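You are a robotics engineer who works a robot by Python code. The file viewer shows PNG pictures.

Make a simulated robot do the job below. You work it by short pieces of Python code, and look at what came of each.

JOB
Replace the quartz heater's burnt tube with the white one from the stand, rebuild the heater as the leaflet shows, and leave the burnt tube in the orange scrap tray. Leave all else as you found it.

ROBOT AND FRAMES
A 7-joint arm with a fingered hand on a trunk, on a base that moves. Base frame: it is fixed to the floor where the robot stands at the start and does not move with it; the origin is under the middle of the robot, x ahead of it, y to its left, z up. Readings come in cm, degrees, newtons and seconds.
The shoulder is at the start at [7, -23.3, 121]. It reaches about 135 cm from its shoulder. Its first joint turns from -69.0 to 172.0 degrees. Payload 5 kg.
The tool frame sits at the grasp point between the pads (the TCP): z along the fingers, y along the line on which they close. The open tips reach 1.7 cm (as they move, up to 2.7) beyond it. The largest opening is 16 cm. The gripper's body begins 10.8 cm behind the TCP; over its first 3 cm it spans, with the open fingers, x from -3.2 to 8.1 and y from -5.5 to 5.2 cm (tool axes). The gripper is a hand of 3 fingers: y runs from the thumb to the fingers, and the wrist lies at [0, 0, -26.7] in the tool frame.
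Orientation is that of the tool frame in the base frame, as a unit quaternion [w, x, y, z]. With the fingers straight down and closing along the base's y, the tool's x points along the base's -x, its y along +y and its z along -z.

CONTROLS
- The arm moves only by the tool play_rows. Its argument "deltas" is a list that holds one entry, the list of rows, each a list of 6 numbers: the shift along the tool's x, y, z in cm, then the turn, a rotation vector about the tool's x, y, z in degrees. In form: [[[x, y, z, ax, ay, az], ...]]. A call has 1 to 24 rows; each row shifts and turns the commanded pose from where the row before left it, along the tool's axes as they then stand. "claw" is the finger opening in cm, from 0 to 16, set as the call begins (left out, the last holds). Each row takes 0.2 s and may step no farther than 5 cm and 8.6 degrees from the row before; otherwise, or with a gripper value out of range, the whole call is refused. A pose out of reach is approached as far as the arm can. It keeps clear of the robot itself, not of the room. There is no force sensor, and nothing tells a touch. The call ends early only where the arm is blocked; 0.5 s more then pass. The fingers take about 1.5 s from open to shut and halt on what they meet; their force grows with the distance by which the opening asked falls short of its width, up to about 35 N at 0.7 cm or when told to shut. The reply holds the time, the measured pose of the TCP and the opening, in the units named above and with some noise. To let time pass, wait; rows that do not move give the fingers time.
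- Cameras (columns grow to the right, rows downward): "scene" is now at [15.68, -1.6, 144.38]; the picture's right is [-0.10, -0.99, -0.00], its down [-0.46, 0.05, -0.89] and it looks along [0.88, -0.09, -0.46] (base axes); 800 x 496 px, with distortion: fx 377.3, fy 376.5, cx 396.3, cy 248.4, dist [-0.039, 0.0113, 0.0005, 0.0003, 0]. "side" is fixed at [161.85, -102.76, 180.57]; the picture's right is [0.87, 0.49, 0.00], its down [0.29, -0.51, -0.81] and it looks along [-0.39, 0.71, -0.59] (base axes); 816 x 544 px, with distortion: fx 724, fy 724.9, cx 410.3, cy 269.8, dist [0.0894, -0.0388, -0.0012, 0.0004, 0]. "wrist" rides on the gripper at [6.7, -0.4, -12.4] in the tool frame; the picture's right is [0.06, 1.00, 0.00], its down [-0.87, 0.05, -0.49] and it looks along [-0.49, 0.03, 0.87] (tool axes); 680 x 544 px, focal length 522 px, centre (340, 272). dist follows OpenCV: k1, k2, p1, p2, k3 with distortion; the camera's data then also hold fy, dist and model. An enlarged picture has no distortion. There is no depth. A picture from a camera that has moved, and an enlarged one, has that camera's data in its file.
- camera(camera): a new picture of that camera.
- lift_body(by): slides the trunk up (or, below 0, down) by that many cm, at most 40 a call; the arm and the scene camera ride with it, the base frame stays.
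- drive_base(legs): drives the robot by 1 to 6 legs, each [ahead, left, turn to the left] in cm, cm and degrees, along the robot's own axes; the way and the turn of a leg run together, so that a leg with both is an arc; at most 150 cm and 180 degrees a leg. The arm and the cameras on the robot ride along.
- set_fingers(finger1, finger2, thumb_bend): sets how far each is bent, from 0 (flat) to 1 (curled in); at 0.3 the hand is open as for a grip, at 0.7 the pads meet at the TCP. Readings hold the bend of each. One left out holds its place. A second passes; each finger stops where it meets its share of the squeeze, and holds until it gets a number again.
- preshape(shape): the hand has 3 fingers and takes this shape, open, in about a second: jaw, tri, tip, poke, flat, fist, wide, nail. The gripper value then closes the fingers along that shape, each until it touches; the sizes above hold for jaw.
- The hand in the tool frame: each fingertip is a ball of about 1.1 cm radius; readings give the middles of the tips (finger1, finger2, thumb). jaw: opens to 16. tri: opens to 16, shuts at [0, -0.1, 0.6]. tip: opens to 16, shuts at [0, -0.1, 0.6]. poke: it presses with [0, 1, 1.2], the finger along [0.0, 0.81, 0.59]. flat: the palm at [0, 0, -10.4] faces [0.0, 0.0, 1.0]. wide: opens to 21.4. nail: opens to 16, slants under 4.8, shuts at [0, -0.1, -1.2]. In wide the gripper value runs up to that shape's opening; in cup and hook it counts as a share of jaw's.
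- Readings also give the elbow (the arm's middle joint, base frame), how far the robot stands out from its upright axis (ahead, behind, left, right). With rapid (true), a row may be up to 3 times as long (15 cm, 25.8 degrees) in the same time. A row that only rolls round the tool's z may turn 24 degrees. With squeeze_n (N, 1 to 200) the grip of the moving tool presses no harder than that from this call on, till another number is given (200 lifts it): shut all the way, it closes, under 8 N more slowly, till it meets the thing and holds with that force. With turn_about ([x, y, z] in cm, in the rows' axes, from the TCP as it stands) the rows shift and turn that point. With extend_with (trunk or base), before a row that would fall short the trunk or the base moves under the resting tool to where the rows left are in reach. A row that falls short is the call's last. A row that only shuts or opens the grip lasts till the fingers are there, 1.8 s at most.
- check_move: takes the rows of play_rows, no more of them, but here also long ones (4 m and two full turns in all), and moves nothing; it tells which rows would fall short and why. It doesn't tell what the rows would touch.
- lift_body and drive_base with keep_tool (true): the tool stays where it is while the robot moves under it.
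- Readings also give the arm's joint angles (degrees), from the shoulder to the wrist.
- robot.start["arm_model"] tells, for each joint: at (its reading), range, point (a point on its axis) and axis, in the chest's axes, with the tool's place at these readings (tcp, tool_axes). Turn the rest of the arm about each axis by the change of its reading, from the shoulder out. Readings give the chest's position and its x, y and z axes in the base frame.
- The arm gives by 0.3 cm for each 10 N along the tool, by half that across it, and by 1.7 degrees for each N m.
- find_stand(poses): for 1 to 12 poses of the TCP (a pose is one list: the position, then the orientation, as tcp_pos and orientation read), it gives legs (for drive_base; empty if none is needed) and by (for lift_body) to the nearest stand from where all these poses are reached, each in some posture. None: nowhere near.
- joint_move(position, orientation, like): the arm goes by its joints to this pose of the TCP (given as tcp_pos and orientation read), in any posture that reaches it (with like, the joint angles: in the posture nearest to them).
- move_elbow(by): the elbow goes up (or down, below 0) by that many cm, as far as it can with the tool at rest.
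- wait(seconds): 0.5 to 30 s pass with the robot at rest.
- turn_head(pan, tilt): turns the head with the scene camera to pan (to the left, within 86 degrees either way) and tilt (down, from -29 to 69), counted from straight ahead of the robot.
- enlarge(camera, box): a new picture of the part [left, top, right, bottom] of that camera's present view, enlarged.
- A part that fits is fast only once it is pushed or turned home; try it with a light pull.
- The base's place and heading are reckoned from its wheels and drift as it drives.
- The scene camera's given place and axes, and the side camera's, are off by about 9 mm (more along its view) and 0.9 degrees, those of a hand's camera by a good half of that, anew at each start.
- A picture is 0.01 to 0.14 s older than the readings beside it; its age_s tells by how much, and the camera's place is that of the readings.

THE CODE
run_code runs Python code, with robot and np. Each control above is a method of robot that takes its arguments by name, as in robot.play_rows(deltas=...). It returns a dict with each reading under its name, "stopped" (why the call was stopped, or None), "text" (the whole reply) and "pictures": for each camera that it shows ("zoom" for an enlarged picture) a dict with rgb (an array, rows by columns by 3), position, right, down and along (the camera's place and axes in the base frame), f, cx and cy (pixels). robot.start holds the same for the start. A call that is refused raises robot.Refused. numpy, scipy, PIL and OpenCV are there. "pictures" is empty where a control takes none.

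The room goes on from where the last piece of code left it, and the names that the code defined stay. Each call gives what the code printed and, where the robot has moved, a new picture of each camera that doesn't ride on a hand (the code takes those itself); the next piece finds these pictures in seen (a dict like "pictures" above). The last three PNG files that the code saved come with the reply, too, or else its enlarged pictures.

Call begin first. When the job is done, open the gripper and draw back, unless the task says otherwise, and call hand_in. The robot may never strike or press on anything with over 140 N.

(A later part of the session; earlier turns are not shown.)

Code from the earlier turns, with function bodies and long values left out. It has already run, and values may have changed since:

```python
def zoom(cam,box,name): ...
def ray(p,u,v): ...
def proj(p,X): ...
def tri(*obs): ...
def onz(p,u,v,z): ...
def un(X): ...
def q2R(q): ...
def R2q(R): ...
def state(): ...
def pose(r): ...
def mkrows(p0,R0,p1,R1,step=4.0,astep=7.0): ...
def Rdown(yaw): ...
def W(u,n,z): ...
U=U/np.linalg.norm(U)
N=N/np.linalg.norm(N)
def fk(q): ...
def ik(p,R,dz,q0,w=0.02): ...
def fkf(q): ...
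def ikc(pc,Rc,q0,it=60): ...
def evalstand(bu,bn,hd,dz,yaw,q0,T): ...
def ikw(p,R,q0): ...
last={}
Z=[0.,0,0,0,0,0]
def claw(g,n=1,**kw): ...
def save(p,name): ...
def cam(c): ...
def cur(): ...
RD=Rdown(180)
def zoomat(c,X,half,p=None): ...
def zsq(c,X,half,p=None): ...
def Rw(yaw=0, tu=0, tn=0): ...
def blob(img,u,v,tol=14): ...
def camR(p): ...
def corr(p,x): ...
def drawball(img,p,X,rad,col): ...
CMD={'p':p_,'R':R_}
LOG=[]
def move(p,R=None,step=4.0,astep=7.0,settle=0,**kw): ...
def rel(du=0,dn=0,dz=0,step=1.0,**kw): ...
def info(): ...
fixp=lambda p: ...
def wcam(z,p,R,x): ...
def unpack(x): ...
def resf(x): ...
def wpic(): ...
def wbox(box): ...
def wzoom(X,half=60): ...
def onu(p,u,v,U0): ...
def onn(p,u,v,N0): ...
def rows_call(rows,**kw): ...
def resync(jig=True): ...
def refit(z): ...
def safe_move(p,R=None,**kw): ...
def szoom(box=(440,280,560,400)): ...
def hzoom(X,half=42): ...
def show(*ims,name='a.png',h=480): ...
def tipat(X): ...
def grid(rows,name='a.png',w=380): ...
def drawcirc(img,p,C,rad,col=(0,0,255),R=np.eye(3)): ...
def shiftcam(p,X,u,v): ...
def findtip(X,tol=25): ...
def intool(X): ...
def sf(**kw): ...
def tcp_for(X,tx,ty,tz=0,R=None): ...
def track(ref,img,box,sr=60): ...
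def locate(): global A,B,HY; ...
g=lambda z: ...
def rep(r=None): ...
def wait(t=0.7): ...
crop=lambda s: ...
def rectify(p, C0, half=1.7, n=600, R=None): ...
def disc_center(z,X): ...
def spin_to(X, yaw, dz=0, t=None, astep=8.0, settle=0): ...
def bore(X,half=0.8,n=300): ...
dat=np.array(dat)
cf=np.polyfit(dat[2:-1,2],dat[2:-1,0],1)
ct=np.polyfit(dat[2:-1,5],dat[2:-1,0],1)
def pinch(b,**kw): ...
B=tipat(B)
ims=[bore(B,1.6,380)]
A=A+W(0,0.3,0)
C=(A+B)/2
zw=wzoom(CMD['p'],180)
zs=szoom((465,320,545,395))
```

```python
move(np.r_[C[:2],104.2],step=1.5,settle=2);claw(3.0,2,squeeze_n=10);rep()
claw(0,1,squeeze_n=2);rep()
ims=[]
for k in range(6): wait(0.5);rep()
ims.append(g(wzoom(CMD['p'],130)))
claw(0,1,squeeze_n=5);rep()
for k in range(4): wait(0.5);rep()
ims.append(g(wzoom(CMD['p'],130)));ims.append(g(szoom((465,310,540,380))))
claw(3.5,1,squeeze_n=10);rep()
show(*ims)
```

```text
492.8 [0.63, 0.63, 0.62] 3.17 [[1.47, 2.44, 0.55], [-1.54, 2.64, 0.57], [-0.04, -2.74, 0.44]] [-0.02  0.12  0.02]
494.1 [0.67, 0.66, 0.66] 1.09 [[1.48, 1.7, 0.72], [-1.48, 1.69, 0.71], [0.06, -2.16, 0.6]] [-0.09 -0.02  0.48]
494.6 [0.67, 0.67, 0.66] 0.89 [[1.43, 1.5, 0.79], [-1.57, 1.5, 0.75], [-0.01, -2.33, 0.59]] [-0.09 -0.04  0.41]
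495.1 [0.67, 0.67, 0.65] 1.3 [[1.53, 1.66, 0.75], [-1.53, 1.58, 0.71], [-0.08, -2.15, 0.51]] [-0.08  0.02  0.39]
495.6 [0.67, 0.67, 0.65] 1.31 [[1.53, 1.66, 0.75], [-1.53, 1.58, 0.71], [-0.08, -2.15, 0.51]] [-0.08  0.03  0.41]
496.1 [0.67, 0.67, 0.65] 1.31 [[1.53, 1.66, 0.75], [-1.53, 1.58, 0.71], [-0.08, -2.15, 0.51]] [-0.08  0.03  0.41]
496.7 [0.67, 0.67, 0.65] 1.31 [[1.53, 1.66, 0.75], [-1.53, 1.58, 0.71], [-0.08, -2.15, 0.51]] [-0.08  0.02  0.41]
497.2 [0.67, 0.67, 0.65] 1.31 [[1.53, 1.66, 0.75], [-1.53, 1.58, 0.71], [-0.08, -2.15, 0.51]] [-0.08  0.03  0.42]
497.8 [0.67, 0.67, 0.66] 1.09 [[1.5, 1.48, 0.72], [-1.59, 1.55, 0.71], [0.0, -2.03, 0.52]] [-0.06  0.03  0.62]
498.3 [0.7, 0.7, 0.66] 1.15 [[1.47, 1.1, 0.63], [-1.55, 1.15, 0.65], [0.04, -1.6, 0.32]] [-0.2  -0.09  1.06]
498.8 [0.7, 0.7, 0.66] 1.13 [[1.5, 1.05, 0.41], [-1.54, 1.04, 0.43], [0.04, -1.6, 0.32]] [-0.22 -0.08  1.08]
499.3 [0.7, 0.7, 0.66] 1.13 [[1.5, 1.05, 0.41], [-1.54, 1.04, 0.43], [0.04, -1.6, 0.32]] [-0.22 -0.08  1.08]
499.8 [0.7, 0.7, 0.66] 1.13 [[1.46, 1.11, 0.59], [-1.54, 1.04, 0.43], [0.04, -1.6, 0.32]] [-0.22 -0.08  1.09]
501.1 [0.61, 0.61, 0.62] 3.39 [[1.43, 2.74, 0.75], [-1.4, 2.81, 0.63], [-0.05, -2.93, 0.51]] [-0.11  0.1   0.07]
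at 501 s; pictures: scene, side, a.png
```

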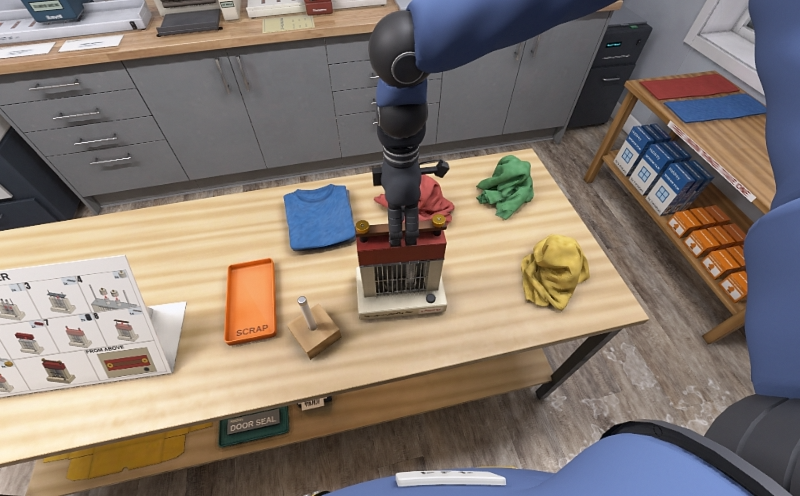

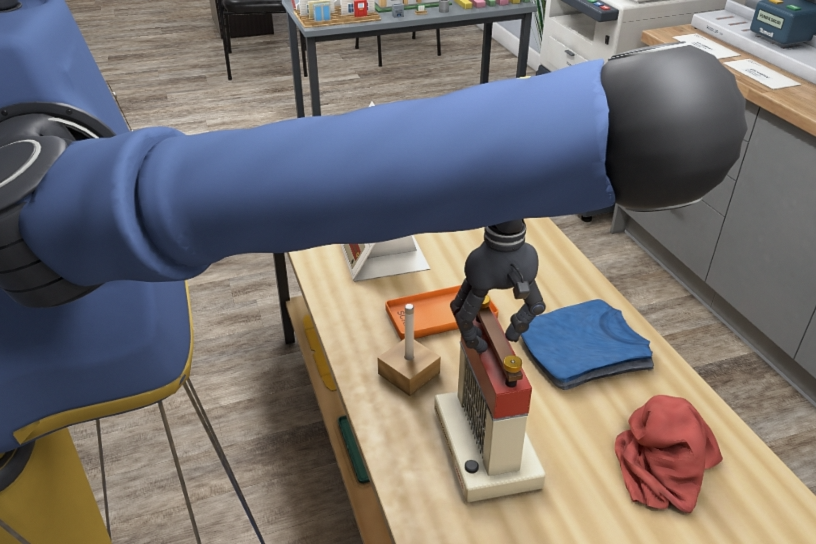

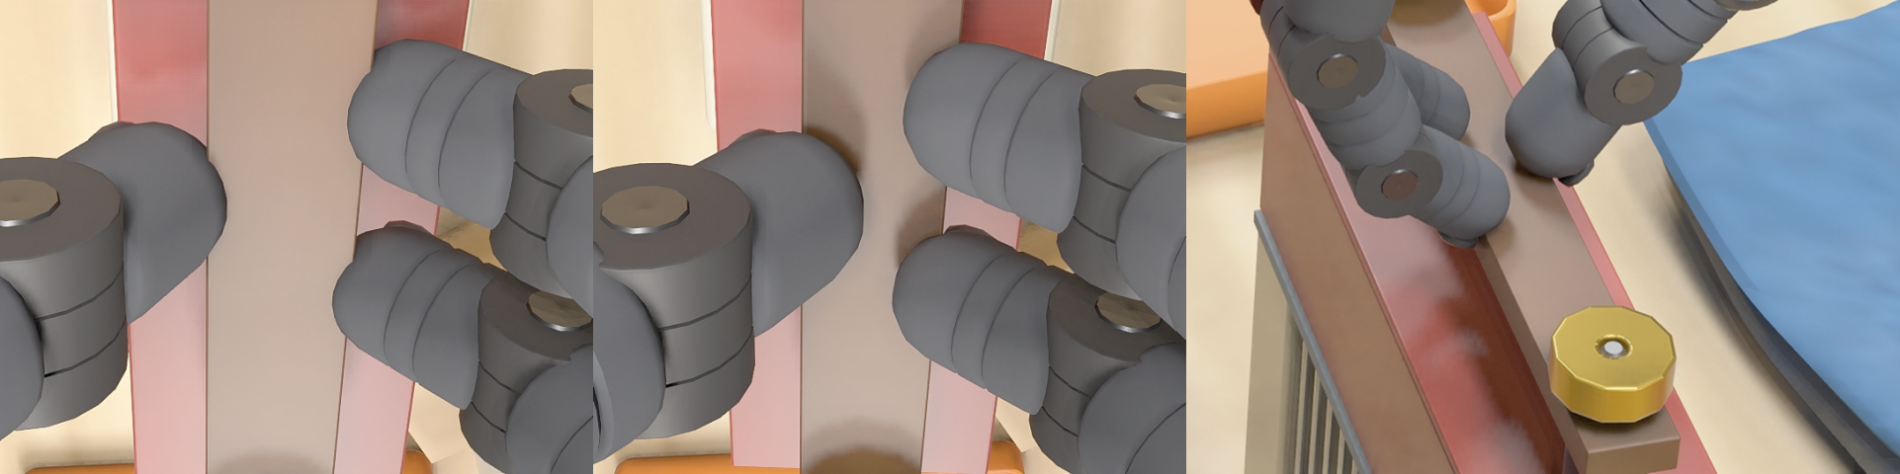

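```python
move(np.r_[C[:2],106.8],step=1.5);claw(0,3,squeeze_n=200);rep()
for zc in np.arange(106.4,104.95,-0.15):
    move(np.r_[C[:2],zc],settle=2);r=last['r']
    t=tipat(A);a=un(t-A)[0] if t is not None else np.nan
    print('%.2f'%zc,'err z %.2f'%LOG[-1][2],'tips z',np.array(r['fingertips'])[:,2],'A shift %.2f'%a)
    if LOG[-1][2]>0.45: break
zs=szoom((465,300,540,370));zh=hzoom(C,42)
move(np.r_[C[:2],108],step=1)
show(g(zs),g(zh))
```

```text
503.8 [0.73, 0.73, 0.72] 0.0 [[1.47, 0.34, 0.51], [-1.47, 0.35, 0.42], [-0.01, -0.33, 0.19]] [-0.05  0.04 -0.05]
106.40 err z -0.07 tips z [0.51 0.42 0.19] A shift 0.13
106.25 err z -0.09 tips z [0.51 0.42 0.19] A shift 0.13
106.10 err z 0.02 tips z [0.51 0.42 0.19] A shift 0.10
105.95 err z 0.00 tips z [0.51 0.42 0.19] A shift 0.15
105.80 err z -0.01 tips z [ 0.36  0.29 -0.06] A shift 0.12
105.65 err z 0.12 tips z [0.47 0.46 0.19] A shift 0.08
105.50 err z -0.08 tips z [ 0.07  0.13 -0.19] A shift 0.25
105.35 err z 0.13 tips z [ 0.1   0.07 -0.21] A shift 0.09
105.20 err z 0.21 tips z [ 0.16  0.26 -0.07] A shift -0.05
105.05 err z 0.22 tips z [ 0.03  0.07 -0.22] A shift 0.05
at 515 s; pictures: scene, side, a.png
```

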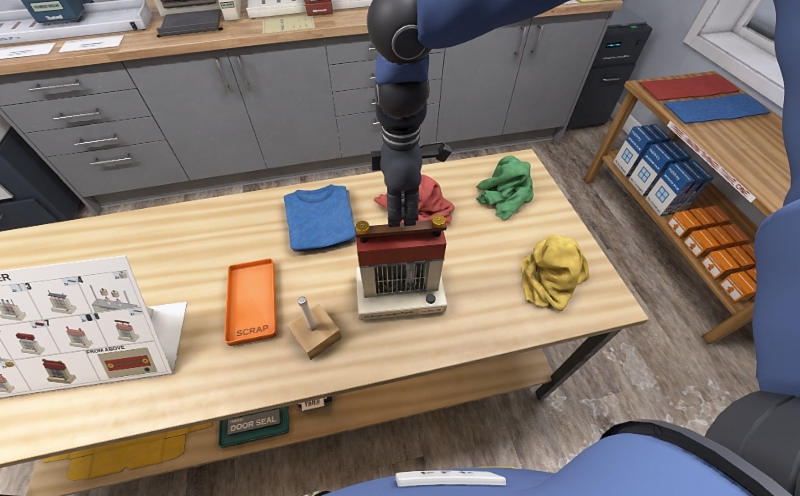

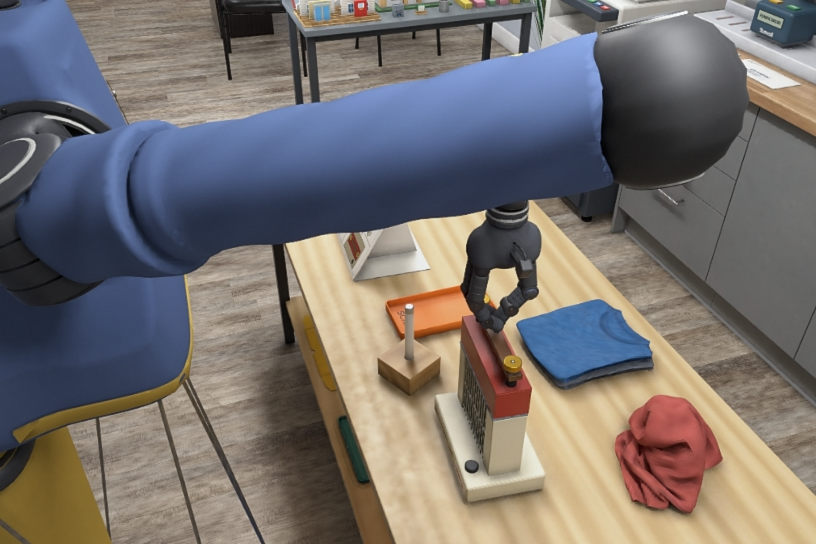

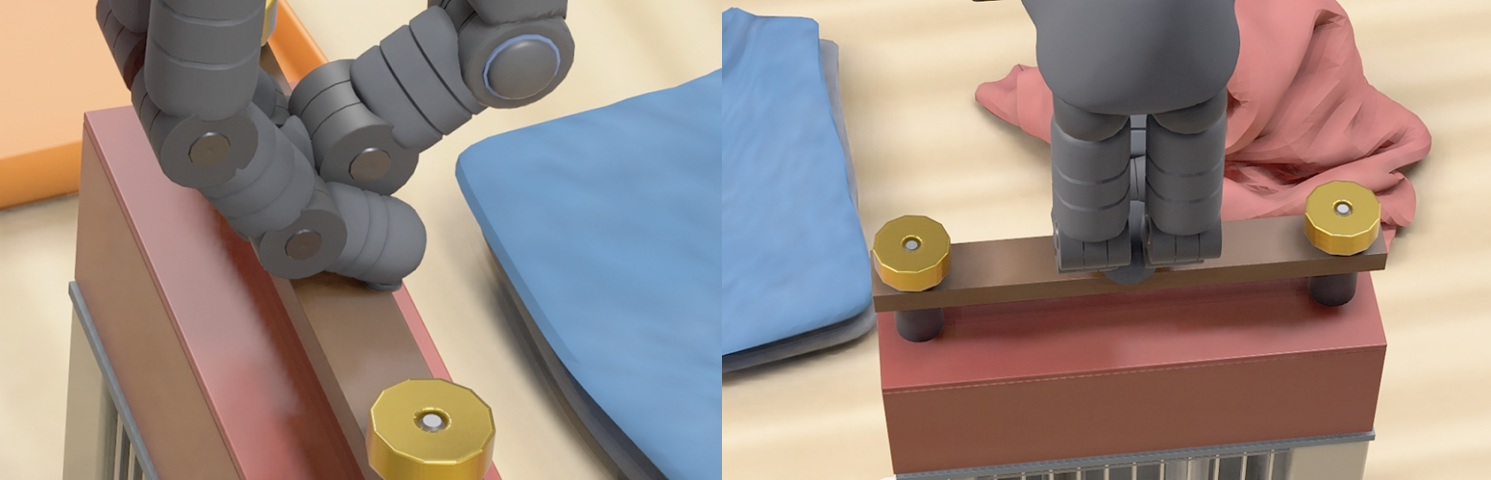

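```python
claw(8,2);locate()
pinch(0.61,finger2=0.3);wait(1)
move(tcp_for(B,0.77,0.02,2.5,Rw(HY-35)),Rw(HY-35),settle=2);B=tipat(B)
move(tcp_for(B,0.77,0.02,0.3),step=0.7,settle=2);B=tipat(B)
move(tcp_for(B,0.77,0.02,0.3),settle=2);print(intool(tipat(B)))
ims=[bore(B,1.6,380)]
for b in (0.635,0.648,0.66):
    pinch(b);rep();print('  ',intool(tipat(B)))
ims.append(bore(B,1.6,380))
for y in (-23,-11,1):
    spin_to(B,HY+y,settle=1);rep();print('  ',intool(tipat(B)));ims.append(bore(B,1.6,380))
show(*ims,h=380)
show(g(wzoom(B,110)),g(szoom((480,335,555,395))),g(hzoom(B,42)),name='b.png')
```

```text
A [104.13  74.41 105.38] B [119.76  72.58 105.38] yaw -6.67 len 15.75
[0.78 0.07 0.3 ]
526.1 [0.63, 0.3, 0.63] 3.85 [[1.52, 2.57, 0.63], [-1.53, 9.02, 0.64], [0.02, -2.55, 0.44]] [ 0.03  0.19 -0.08]
   [0.79 0.05 0.3 ]
527.0 [0.64, 0.3, 0.64] 3.46 [[1.54, 2.3, 0.57], [-1.53, 9.02, 0.64], [0.02, -2.39, 0.5]] [ 0.02  0.19 -0.08]
   [0.79 0.05 0.3 ]
528.3 [0.65, 0.3, 0.66] 2.89 [[1.57, 2.11, 0.64], [-1.53, 9.02, 0.64], [-0.04, -1.95, 0.58]] [0.06 0.19 0.13]
   [0.82 0.07 0.3 ]
529.0 [0.64, 0.3, 0.66] 2.97 [[1.57, 2.11, 0.64], [-1.53, 9.02, 0.64], [-0.04, -1.95, 0.58]] [ 0.02  0.23 -0.  ]
   [0.77 0.13 0.3 ]
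530.1 [0.65, 0.3, 0.66] 3.04 [[1.57, 2.11, 0.64], [-1.53, 9.02, 0.64], [-0.01, -2.11, 0.51]] [ 0.14  0.17 -0.14]
   [0.7  0.06 0.3 ]
530.9 [0.65, 0.3, 0.66] 2.98 [[1.57, 2.11, 0.64], [-1.53, 9.02, 0.64], [0.02, -2.05, 0.52]] [ 0.09  0.13 -0.09]
   [0.77 0.09 0.3 ]
at 531 s; pictures: scene, side, a.png, b.png
```

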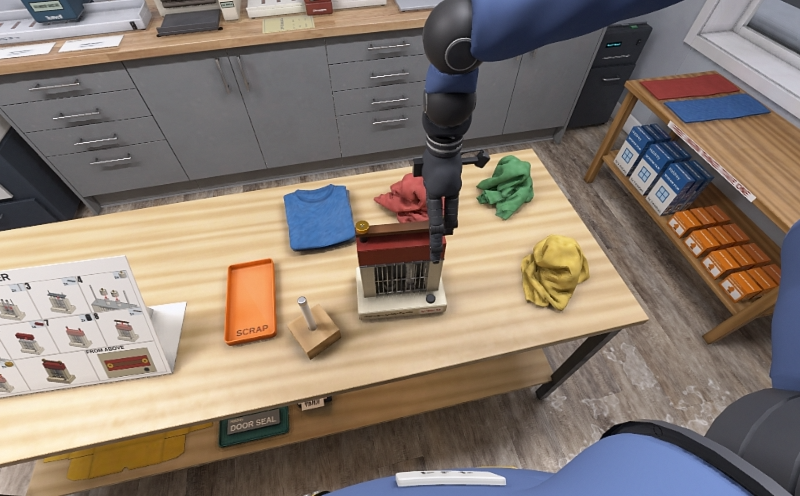

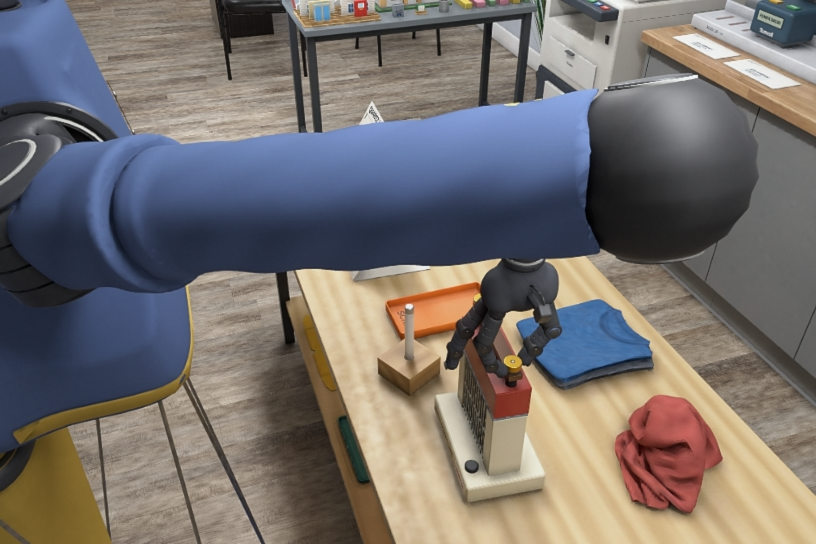

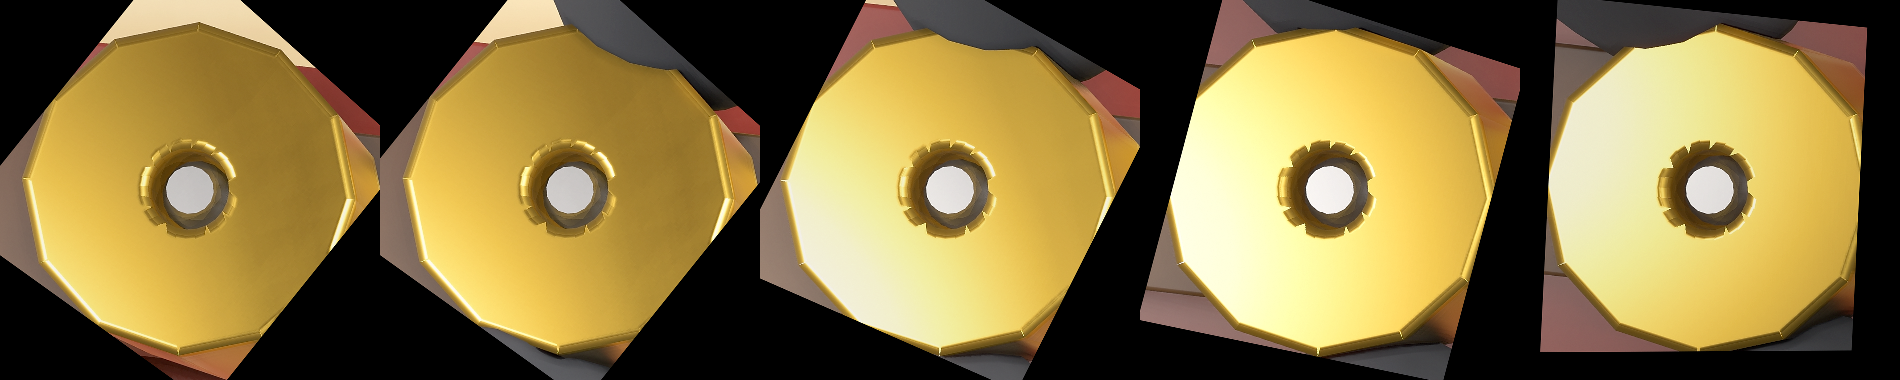

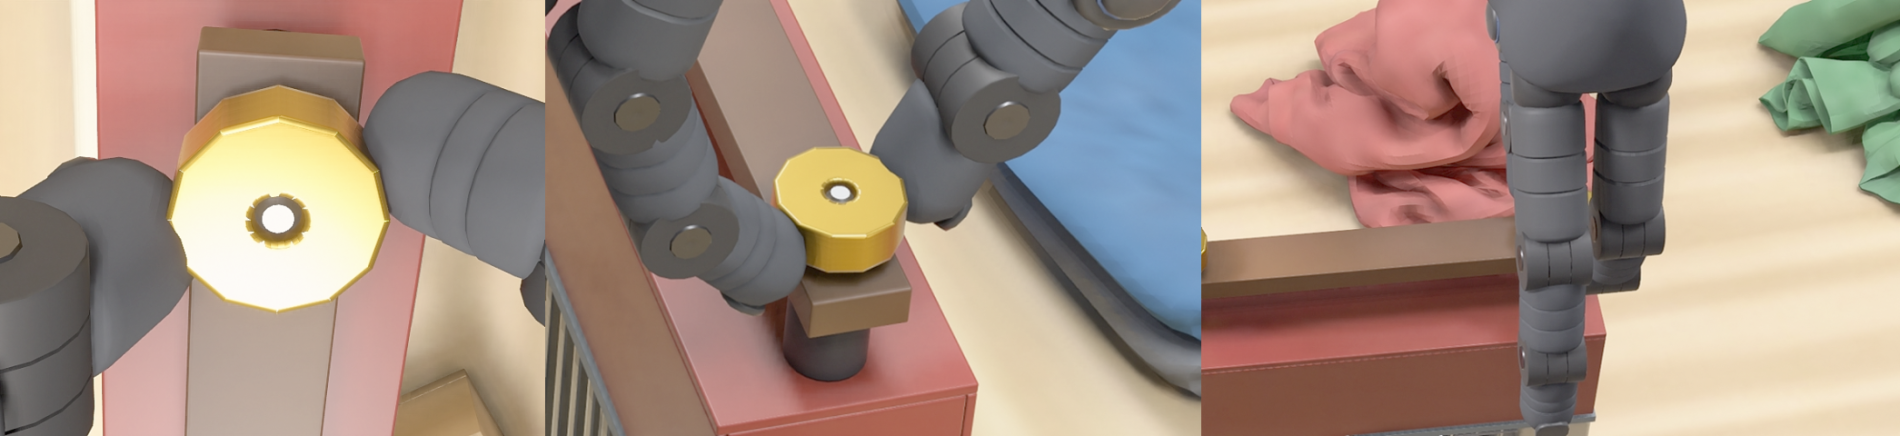

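```python
pinch(0.58);rel(dz=3.5)
def goto_nut(X,yaw,dz=0.3):
    move(tcp_for(X,0.77,0.02,3.0,Rw(yaw)),Rw(yaw),settle=2);X=tipat(X)
    move(tcp_for(X,0.77,0.02,dz),step=0.9,settle=2);X=tipat(X)
    move(tcp_for(X,0.77,0.02,dz),settle=2);print('at',un(X),intool(tipat(X)))
    return X
pinch(0.61)
A=goto_nut(A,HY-38)
ims=[bore(A,1.6,380)]
for b in (0.64,0.655):
    pinch(b);rep();print('  ',intool(tipat(A)))
ims.append(bore(A,1.6,380))
for y in (-24,-10,4):
    spin_to(A,HY+y,settle=1);rep();print('  ',intool(tipat(A)));ims.append(bore(A,1.6,380))
show(*ims,h=380)
```

```text
at [104.14  74.31 105.38] [ 0.77 -0.02  0.3 ]
538.9 [0.64, 0.3, 0.64] 3.49 [[1.51, 2.34, 0.59], [-1.53, 9.02, 0.64], [0.05, -2.5, 0.55]] [-0.08  0.15  0.02]
   [ 0.77 -0.01  0.3 ]
540.0 [0.65, 0.3, 0.64] 3.12 [[1.42, 2.11, 0.71], [-1.53, 9.02, 0.64], [0.01, -2.17, 0.36]] [-0.06  0.18  0.  ]
   [0.77 0.03 0.3 ]
540.7 [0.65, 0.3, 0.64] 3.06 [[1.42, 2.11, 0.71], [-1.53, 9.02, 0.64], [0.01, -2.17, 0.36]] [-0.08  0.12 -0.07]
   [0.67 0.05 0.3 ]
541.6 [0.65, 0.3, 0.64] 3.11 [[1.42, 2.11, 0.71], [-1.53, 9.02, 0.64], [0.04, -2.34, 0.45]] [ 0.14  0.15 -0.04]
   [0.63 0.04 0.3 ]
542.3 [0.65, 0.3, 0.64] 3.06 [[1.42, 2.11, 0.71], [-1.53, 9.02, 0.64], [-0.04, -2.19, 0.37]] [-0.05 -0.01 -0.05]
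   [ 0.8  -0.03  0.3 ]
at 542 s; pictures: scene, side, a.png
```

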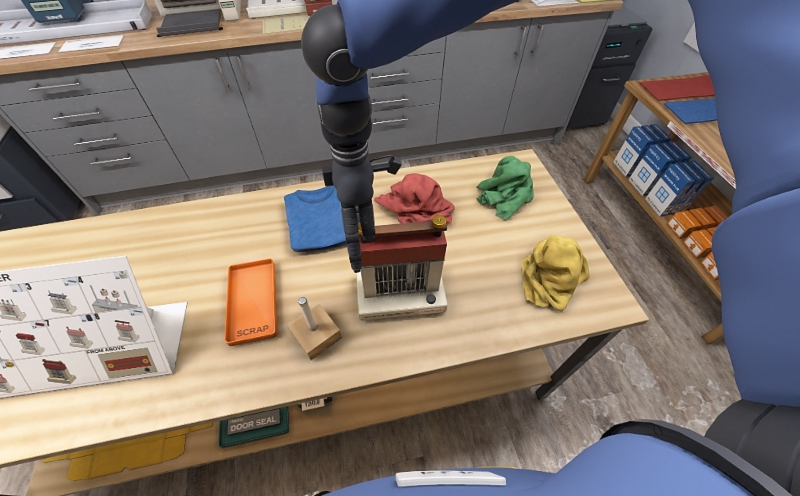

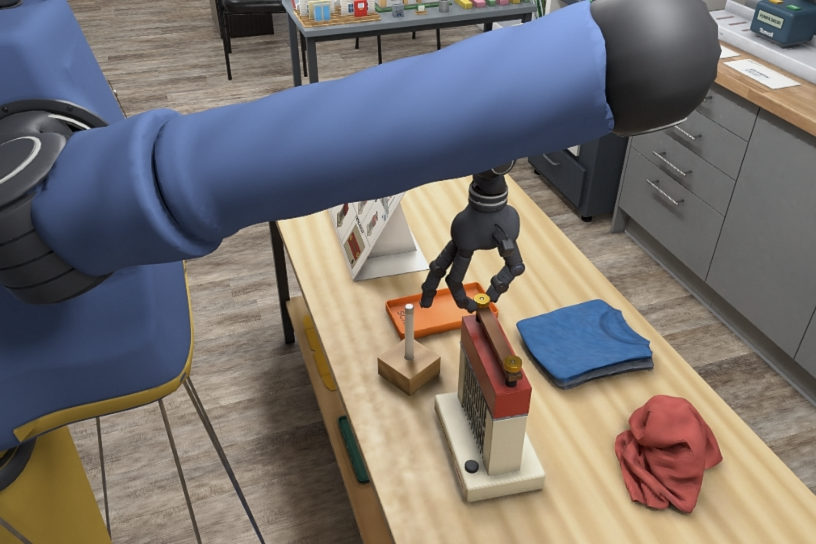

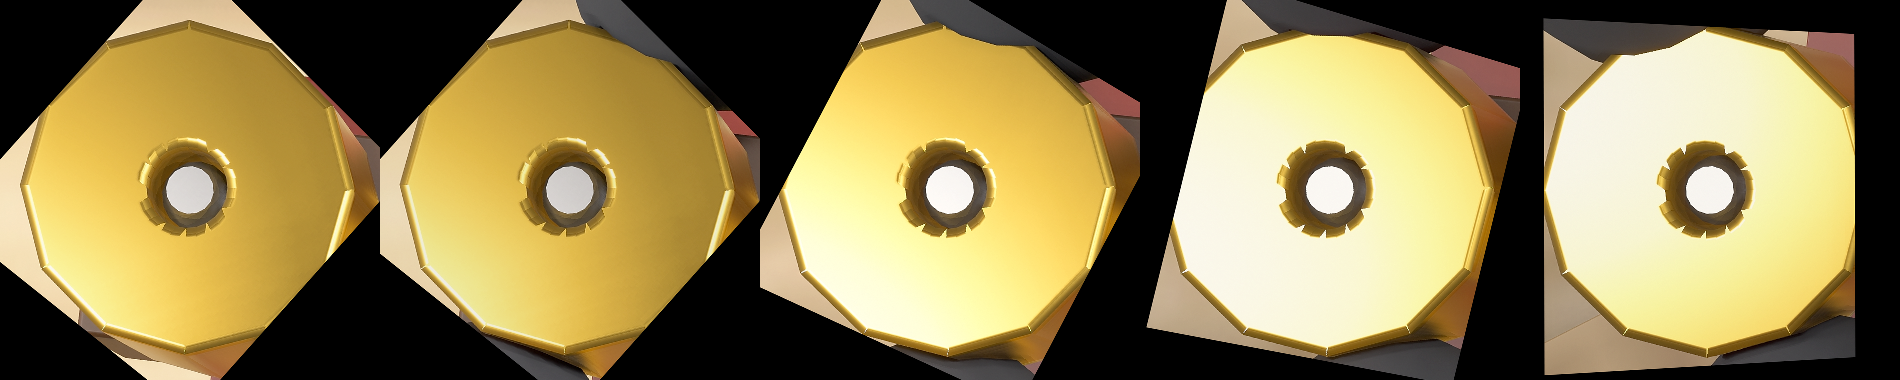

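```python
pinch(0.61);spin_to(A,HY-38,settle=1)
SB4=(425,380,560,510);h0=szoom(SB4)
def heater_moved():
    s=szoom(SB4);return track(h0,s,(130,50,200,140),30)[:2],track(h0,s,(540,350,640,460),30)[:2]
ims=[]
for b in (0.64,0.66,0.68):
    pinch(b);rep();print('  ',intool(tipat(A)),heater_moved())
ims.append(bore(A,1.6,380))
for y in (-28,-18,-8):
    spin_to(A,HY+y,settle=1);rep();print('  ',intool(tipat(A)),heater_moved());ims.append(bore(A,1.6,380))
show(*ims,g(wzoom(A,110)),h=380)
```

```text
546.3 [0.64, 0.3, 0.64] 3.4 [[1.53, 2.23, 0.58], [-1.53, 9.02, 0.64], [0.0, -2.4, 0.45]] [-0.01  0.13  0.01]
   [0.67 0.   0.3 ] ((0, 0), (0, 0))
548.0 [0.66, 0.3, 0.63] 2.93 [[1.5, 1.92, 0.63], [-1.53, 9.02, 0.64], [0.0, -2.2, 0.26]] [ 0.06 -0.03 -0.06]
   [ 0.6  -0.02  0.3 ] ((0, 0), (0, 0))
548.9 [0.65, 0.3, 0.69] 2.93 [[1.52, 1.86, 0.94], [-1.53, 9.02, 0.64], [0.04, -2.25, 0.89]] [-0.05  0.12  0.37]
   [ 0.86 -0.02  0.3 ] ((0, 0), (0, 0))
549.8 [0.65, 0.3, 0.69] 2.9 [[1.47, 1.86, 0.89], [-1.53, 9.02, 0.64], [0.03, -2.38, 0.86]] [-0.07  0.05  0.34]
   [ 0.85 -0.08  0.3 ] ((0, 0), (0, 0))
550.6 [0.65, 0.3, 0.69] 2.9 [[1.47, 1.86, 0.89], [-1.53, 9.02, 0.64], [0.03, -2.38, 0.86]] [0.   0.08 0.19]
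   [ 0.79 -0.07  0.3 ] ((0, 0), (0, 0))
551.4 [0.65, 0.3, 0.69] 2.9 [[1.47, 1.86, 0.89], [-1.53, 9.02, 0.64], [0.08, -2.29, 1.03]] [0.05 0.1  0.12]
   [ 0.81 -0.1   0.3 ] ((0, 0), (0, 0))
at 551 s; pictures: scene, side, a.png
```

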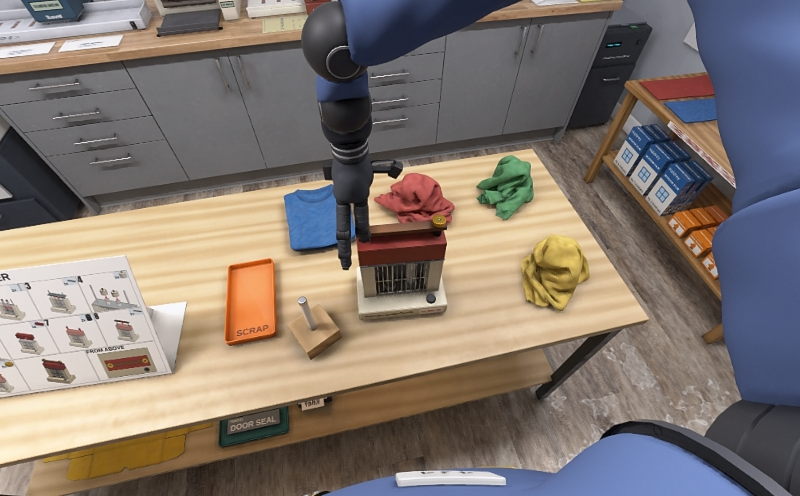

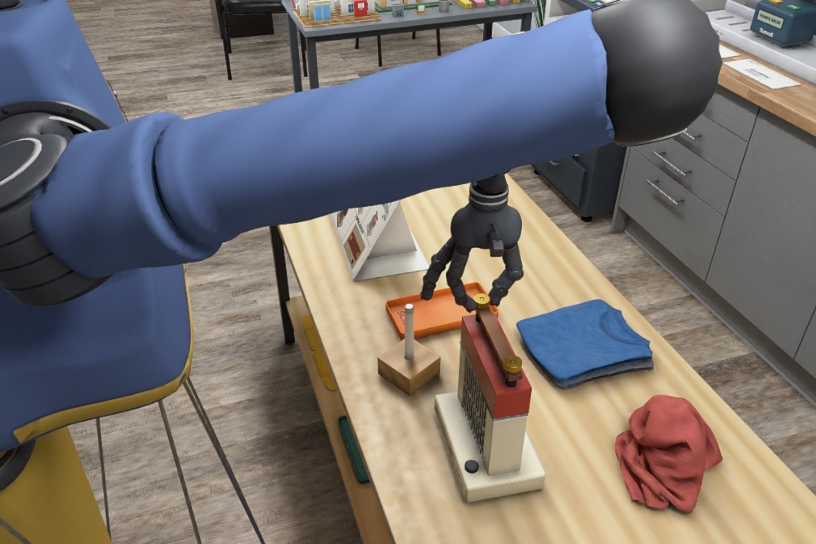

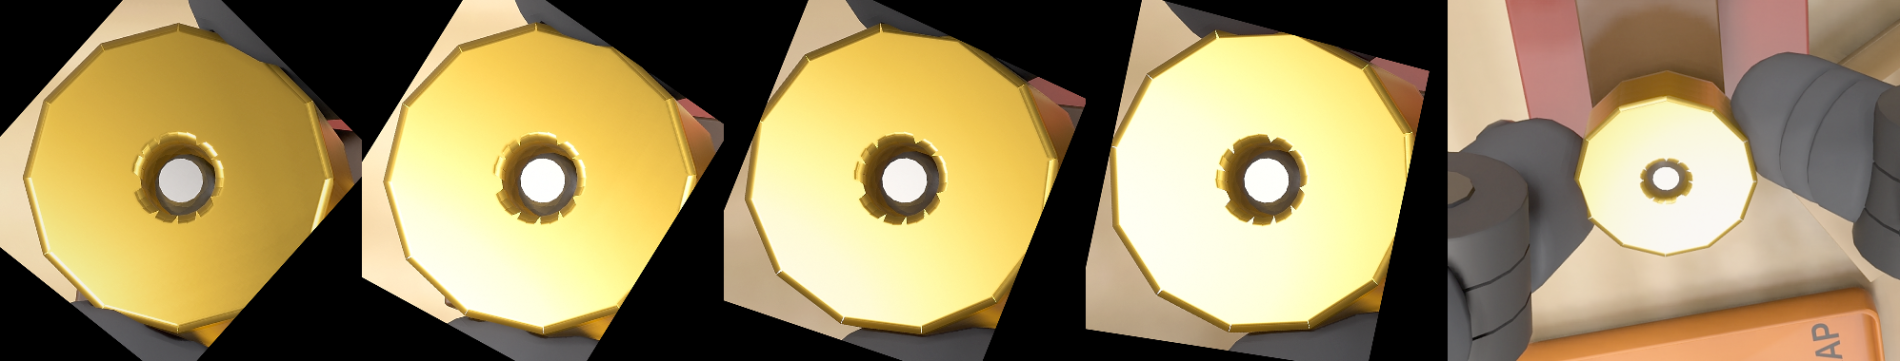

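```python
SBA=(450,275,520,335);s0=szoom(SBA);ims=[s0]
z00=CMD['p'][2]
for k in range(4):
    rel(dz=0.25,step=0.125,settle=2);rep();s=szoom(SBA);print('  ',track(s0,s,(300,170,440,290),40),heater_moved())
ims.append(s)
show(*ims,g(wzoom(A,110)))
```

```text
552.2 [0.65, 0.3, 0.69] 2.91 [[1.47, 1.86, 0.89], [-1.53, 9.02, 0.64], [0.08, -2.29, 1.03]] [-0.03  0.05 -0.03]
   (0, 0, 1.0) ((0, 0), (0, 0))
553.1 [0.65, 0.3, 0.69] 2.92 [[1.54, 1.88, 0.99], [-1.53, 9.02, 0.64], [0.08, -2.29, 1.03]] [-0.06  0.05 -0.26]
   (0, 0, 0.99) ((0, 0), (0, 0))
554.0 [0.65, 0.3, 0.69] 2.92 [[1.54, 1.88, 0.99], [-1.53, 9.02, 0.64], [0.08, -2.29, 1.03]] [-0.1  -0.04 -0.17]
   (0, 0, 0.94) ((0, 0), (0, 0))
554.9 [0.65, 0.3, 0.69] 2.93 [[1.54, 1.88, 0.99], [-1.53, 9.02, 0.64], [0.08, -2.29, 1.03]] [ 0.01  0.12 -0.24]
   (0, 0, 0.89) ((0, 0), (0, 0))
at 555 s; pictures: scene, side, a.png
```

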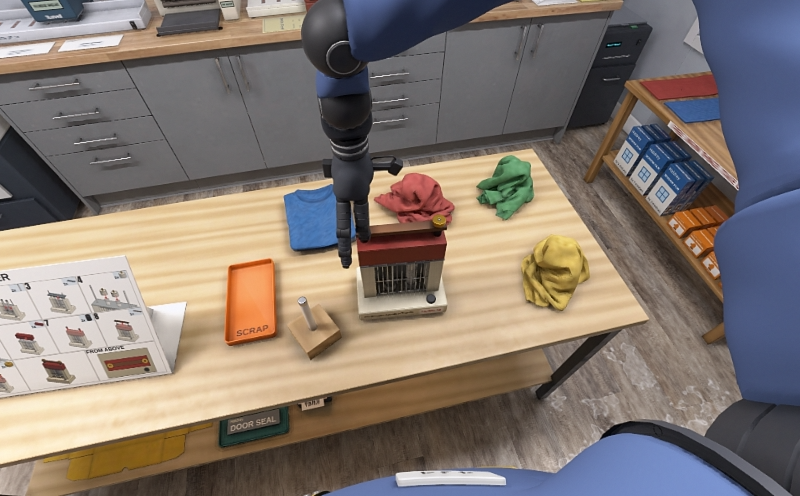

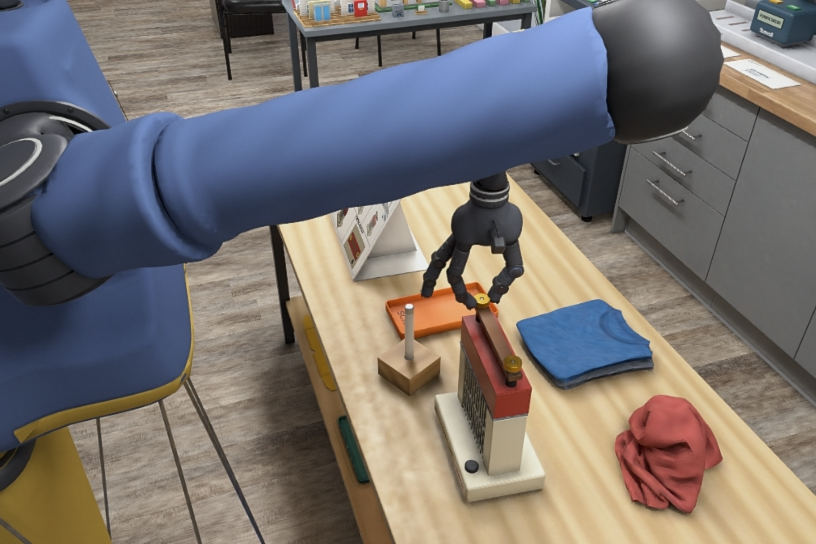

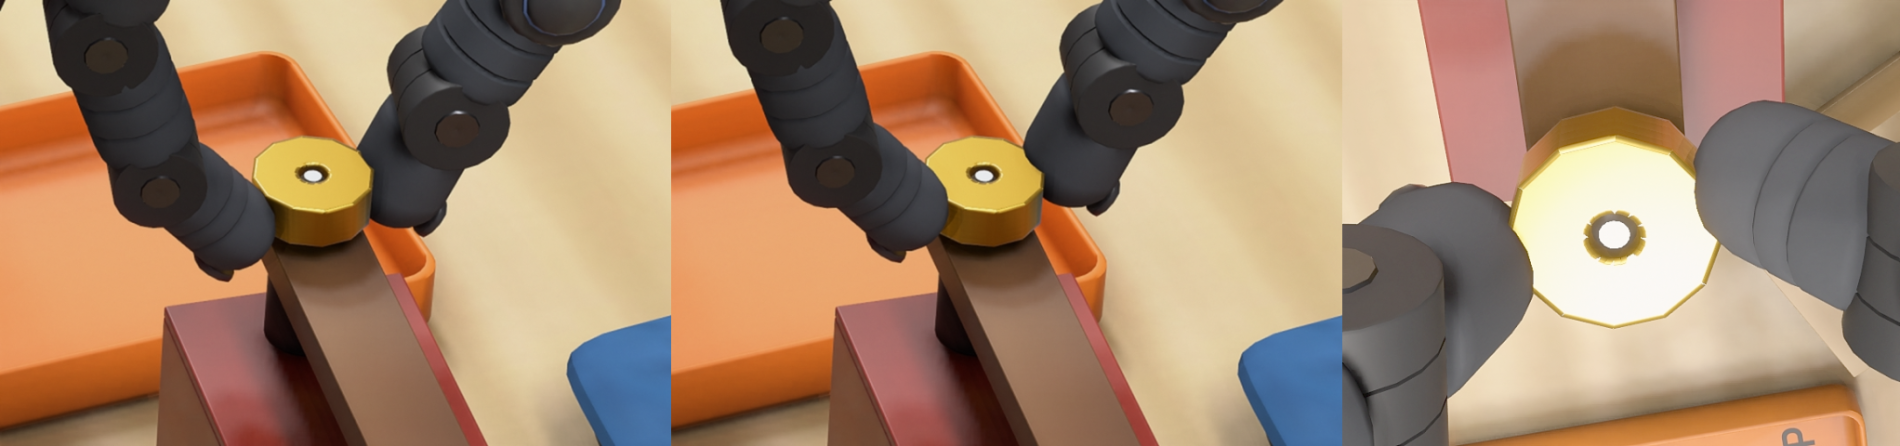

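```python
pinch(0.61)
def stroke(X,y0,y1,dz,b=0.682,bo=0.612):
    spin_to(X,HY+y0,dz=X[2]+dz-CMD['p'][2],settle=0)
    pinch(b)
    spin_to(X,HY+y1,settle=1);t=last['r']['fingertips'];e=un(LOG[-1][:3])
    pinch(bo)
    return t,e
ims=[];sims=[]
spin_to(A,HY-14,dz=A[2]+0.5-CMD['p'][2],settle=1);ims.append(bore(A,1.6,380));s0=szoom(SBA);sims.append(s0)
for k in range(8):
    t,e=stroke(A,-48,12,0.5);s=szoom(SBA);print(t,e,track(s0,s,(320,170,440,230),40),heater_moved())
    if k%2==1:
        ims.append(bore(A,1.6,380));sims.append(s)
grid([ims,[s['rgb'][90:390,230:530] for s in sims]])
```

```text
[[1.48, 1.5, 0.7], [-1.53, 9.02, 0.64], [0.01, -1.99, 0.54]] [-0.07  0.03 -0.04] (0, 0, 0.95) ((0, 0), (0, 0))
[[1.51, 1.4, 0.84], [-1.53, 9.02, 0.64], [0.03, -2.93, 1.0]] [0.19 0.02 0.01] (-3, -1, 0.98) ((-1, 0), (-2, 0))
[[1.5, 1.72, 0.67], [-1.53, 9.02, 0.64], [0.0, -2.55, 0.83]] [ 0.2  -0.22  0.04] (-34, -4, 0.91) ((-14, 0), (-9, -6))
[[1.49, 0.59, 1.06], [-1.53, 9.02, 0.64], [0.0, -1.87, 0.61]] [0.3  0.26 0.42] (-31, -4, 0.89) ((-13, -2), (-12, -4))
[[1.48, 0.8, 0.64], [-1.53, 9.02, 0.64], [0.06, -2.0, 0.72]] [0.29 0.14 0.04] (-32, -14, 0.89) ((-13, -3), (-2, -16))
[[1.52, 0.24, 0.75], [-1.53, 9.02, 0.64], [-0.02, -2.0, 0.57]] [0.14 0.3  0.11] (-40, -37, 0.41) ((-17, -17), (-30, -18))
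[[1.47, 1.15, 0.94], [-1.53, 9.02, 0.64], [-0.07, -1.98, 0.6]] [-0.16  0.28  0.35] (-40, -37, 0.4) ((-17, -17), (-30, -18))
[[1.53, 1.61, 0.96], [-1.53, 9.02, 0.64], [0.0, -1.97, 0.57]] [-0.25  0.14  0.51] (-40, -38, 0.42) ((-17, -18), (-30, -19))
at 611 s; pictures: scene, side, a.png
```

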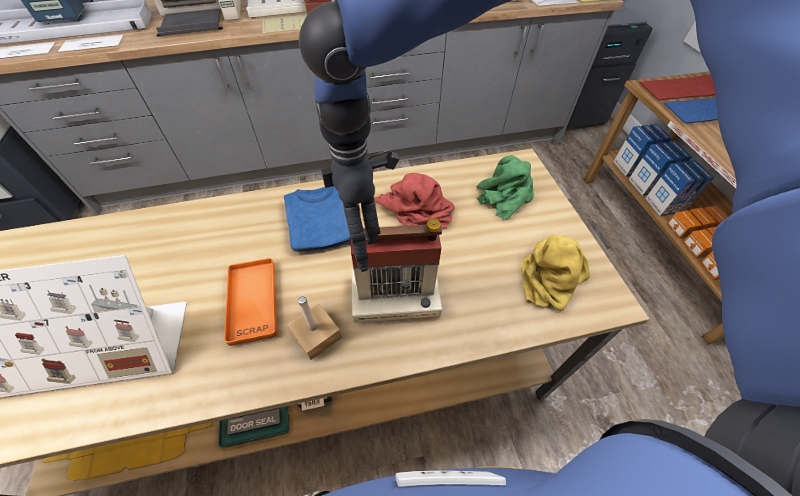

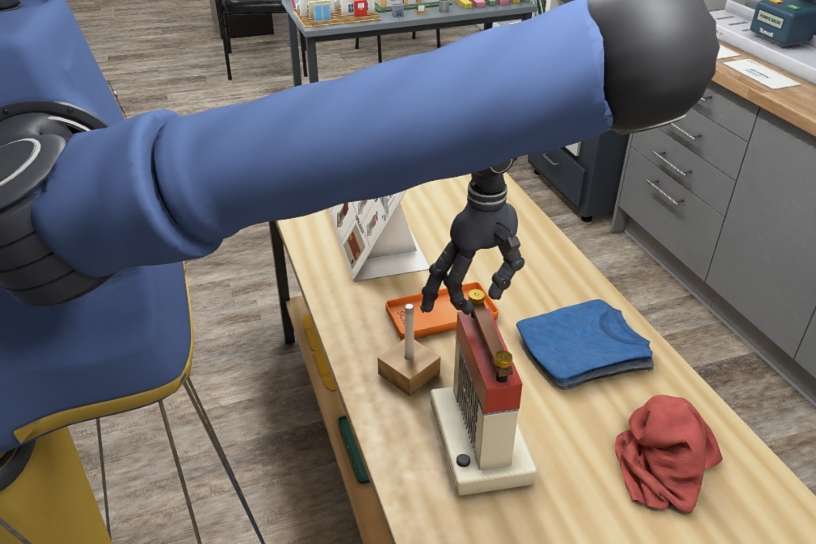

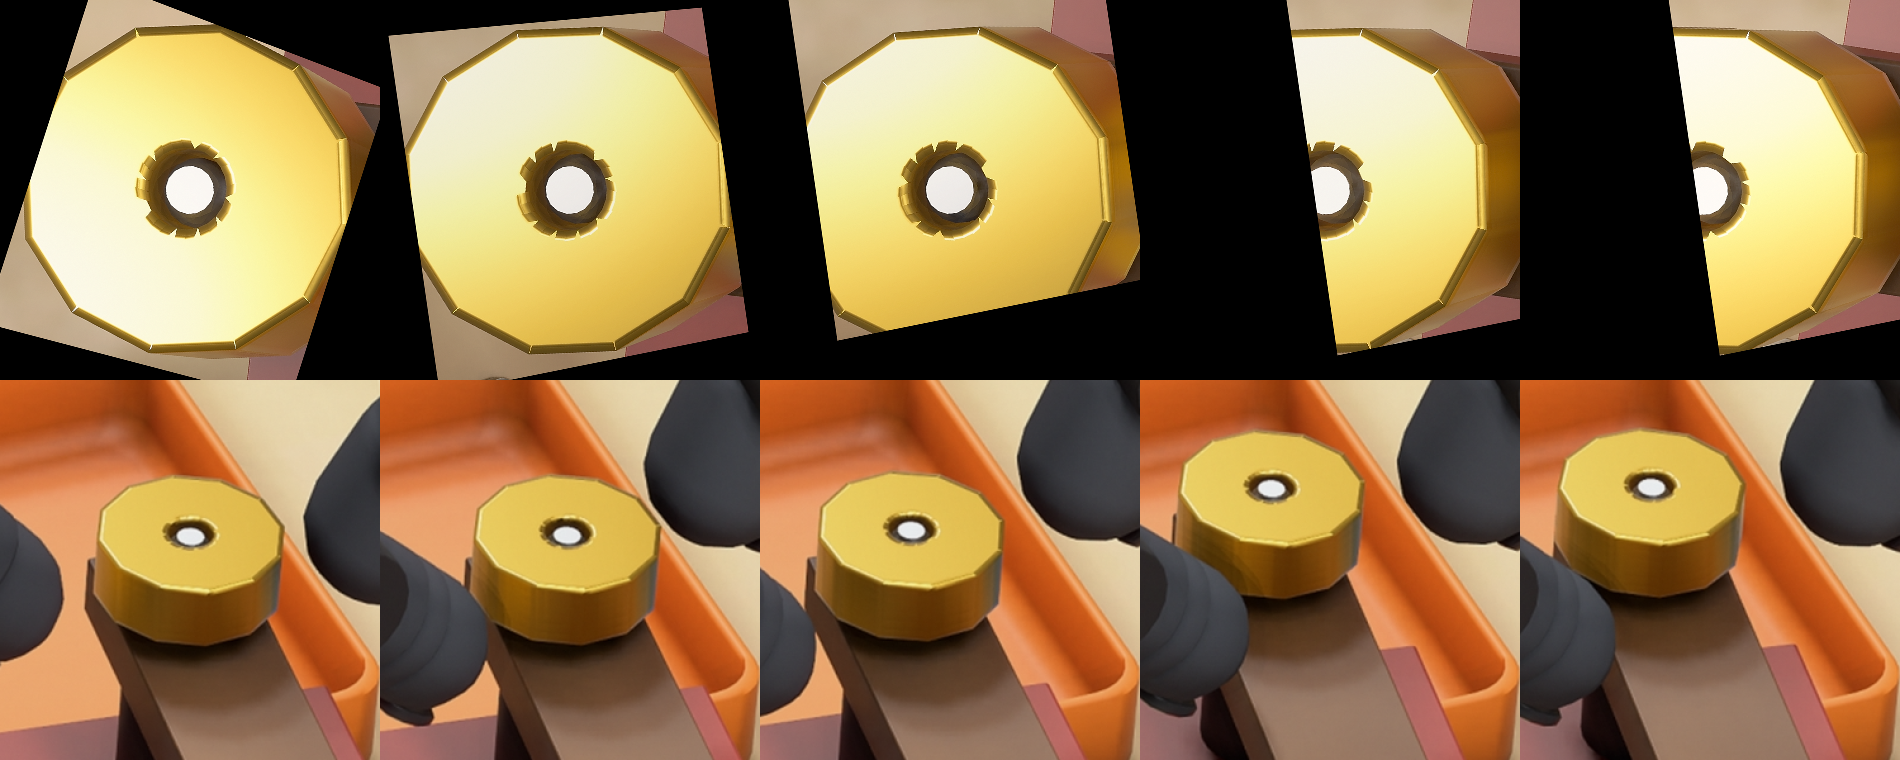

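```python
pinch(0.55);rel(dz=4.5);claw(8,2,squeeze_n=10)
move(W(114,73.3,112),RD,settle=2);w=wpic();show(w,szoom((410,280,560,515)),h=544)
```

```text
at 615 s; pictures: scene, side, a.png
```

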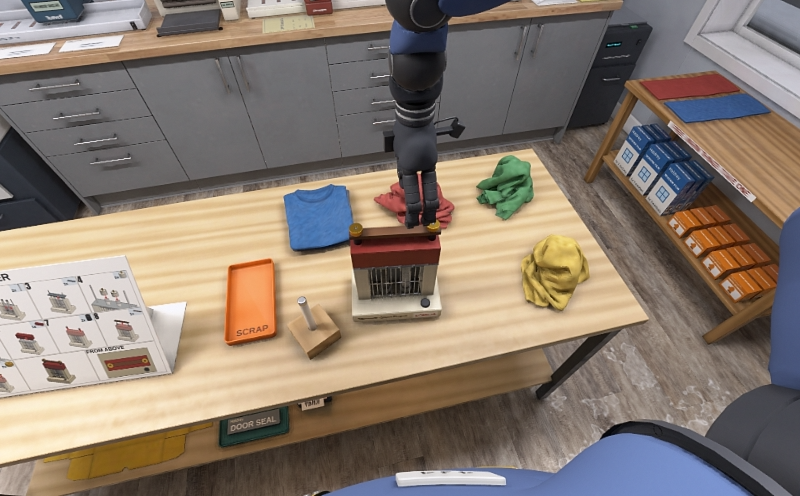

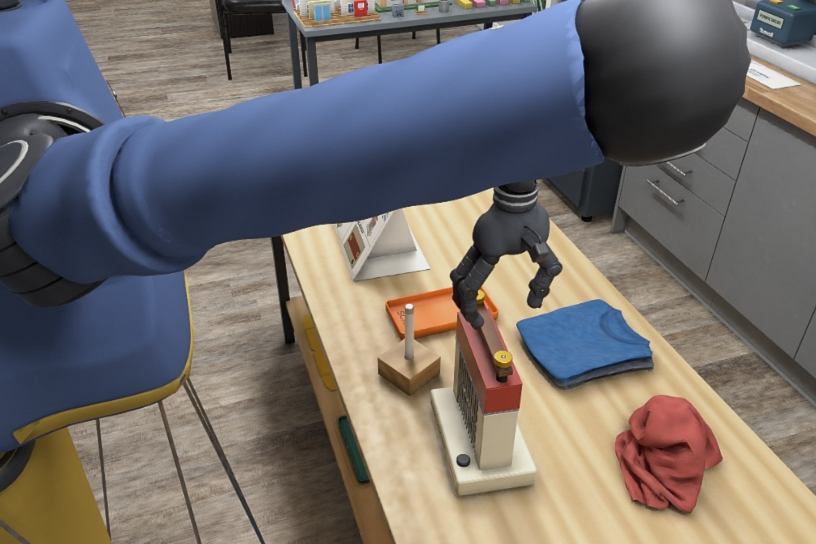

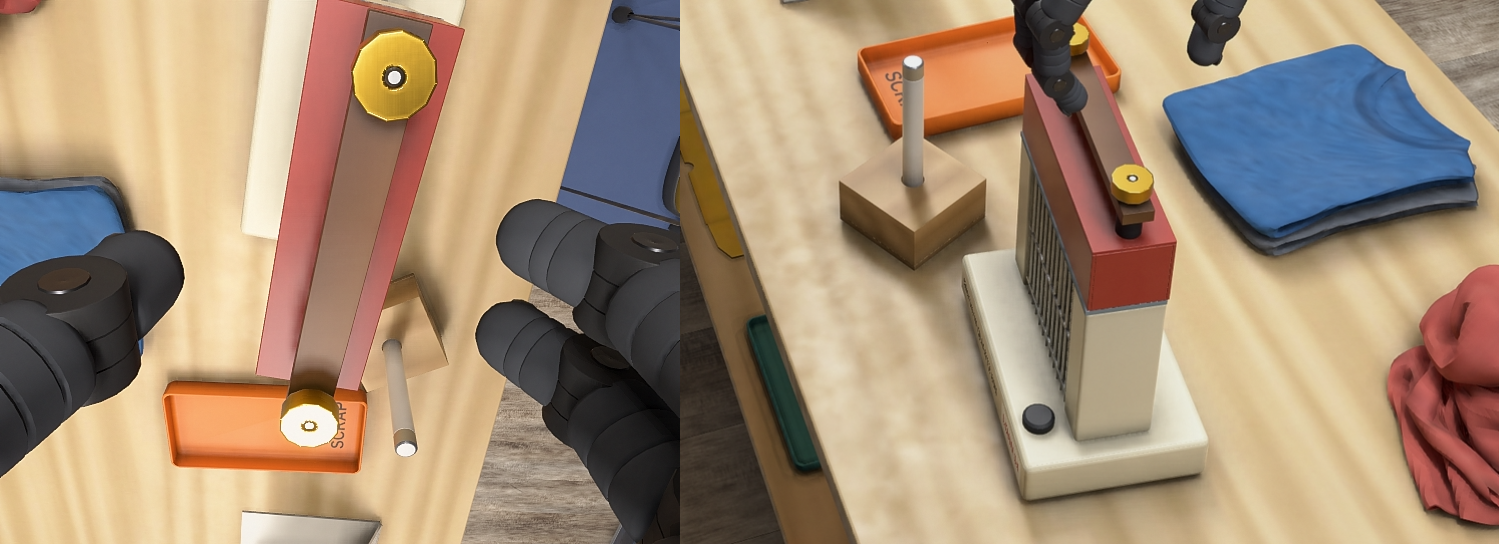

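```python
A=onz(w,309,425,105.38);B=onz(w,395,77,105.38)
def locate():
    global A,B,HY,C,E1,E2
    c=(A+B)/2;hy=np.degrees(np.arctan2((B-A)@N,(B-A)@U));R=Rw(hy)
    move(np.r_[c[:2],110]+R[:,0]*4.3,R,settle=2);A=tipat(A);B=tipat(B);d=B-A
    HY=np.degrees(np.arctan2(d@N,d@U));C=(A+B)/2;E1=d/np.linalg.norm(d);E2=np.cross([0,0,1.],E1)
    print('A',un(A),'B',un(B),'yaw',round(HY,2),'len',round(np.linalg.norm(d),2))
def H(a,b,z): return np.r_[C[:2],z]+a*E1+b*E2
locate()
claw(4,1,squeeze_n=200);move(H(3.9,0,107),Rw(HY));move(H(3.9,0,102.9),step=1.2,settle=2);rep()
for gg in (2.8,2.2,1.7): claw(gg,2);rep()
SB5=(440,335,545,500);s0=szoom(SB5)
show(s0,g(wzoom(CMD['p'],150)),h=544)
```

```text
A [102.79  74.12 105.38] B [118.35  71.71 105.38] yaw -8.77 len 15.75
619.7 [0.6, 0.6, 0.6] 4.07 [[1.49, 3.0, 0.57], [-1.52, 3.0, 0.56], [0.05, -3.18, 0.49]] [-0.18  0.17 -0.13]
621.0 [0.64, 0.64, 0.63] 2.75 [[1.51, 2.46, 0.6], [-1.49, 2.42, 0.62], [0.03, -2.53, 0.5]] [-0.16  0.16 -0.12]
622.3 [0.63, 0.63, 0.64] 2.32 [[1.55, 2.45, 0.73], [-1.51, 2.45, 0.66], [0.02, -2.64, 0.61]] [-0.12  0.09  0.03]
624.1 [0.68, 0.68, 0.64] 2.16 [[1.51, 1.67, 0.51], [-1.5, 1.67, 0.57], [-0.01, -2.41, 0.35]] [-0.22  0.49 -0.19]
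at 624 s; pictures: scene, side, a.png
```

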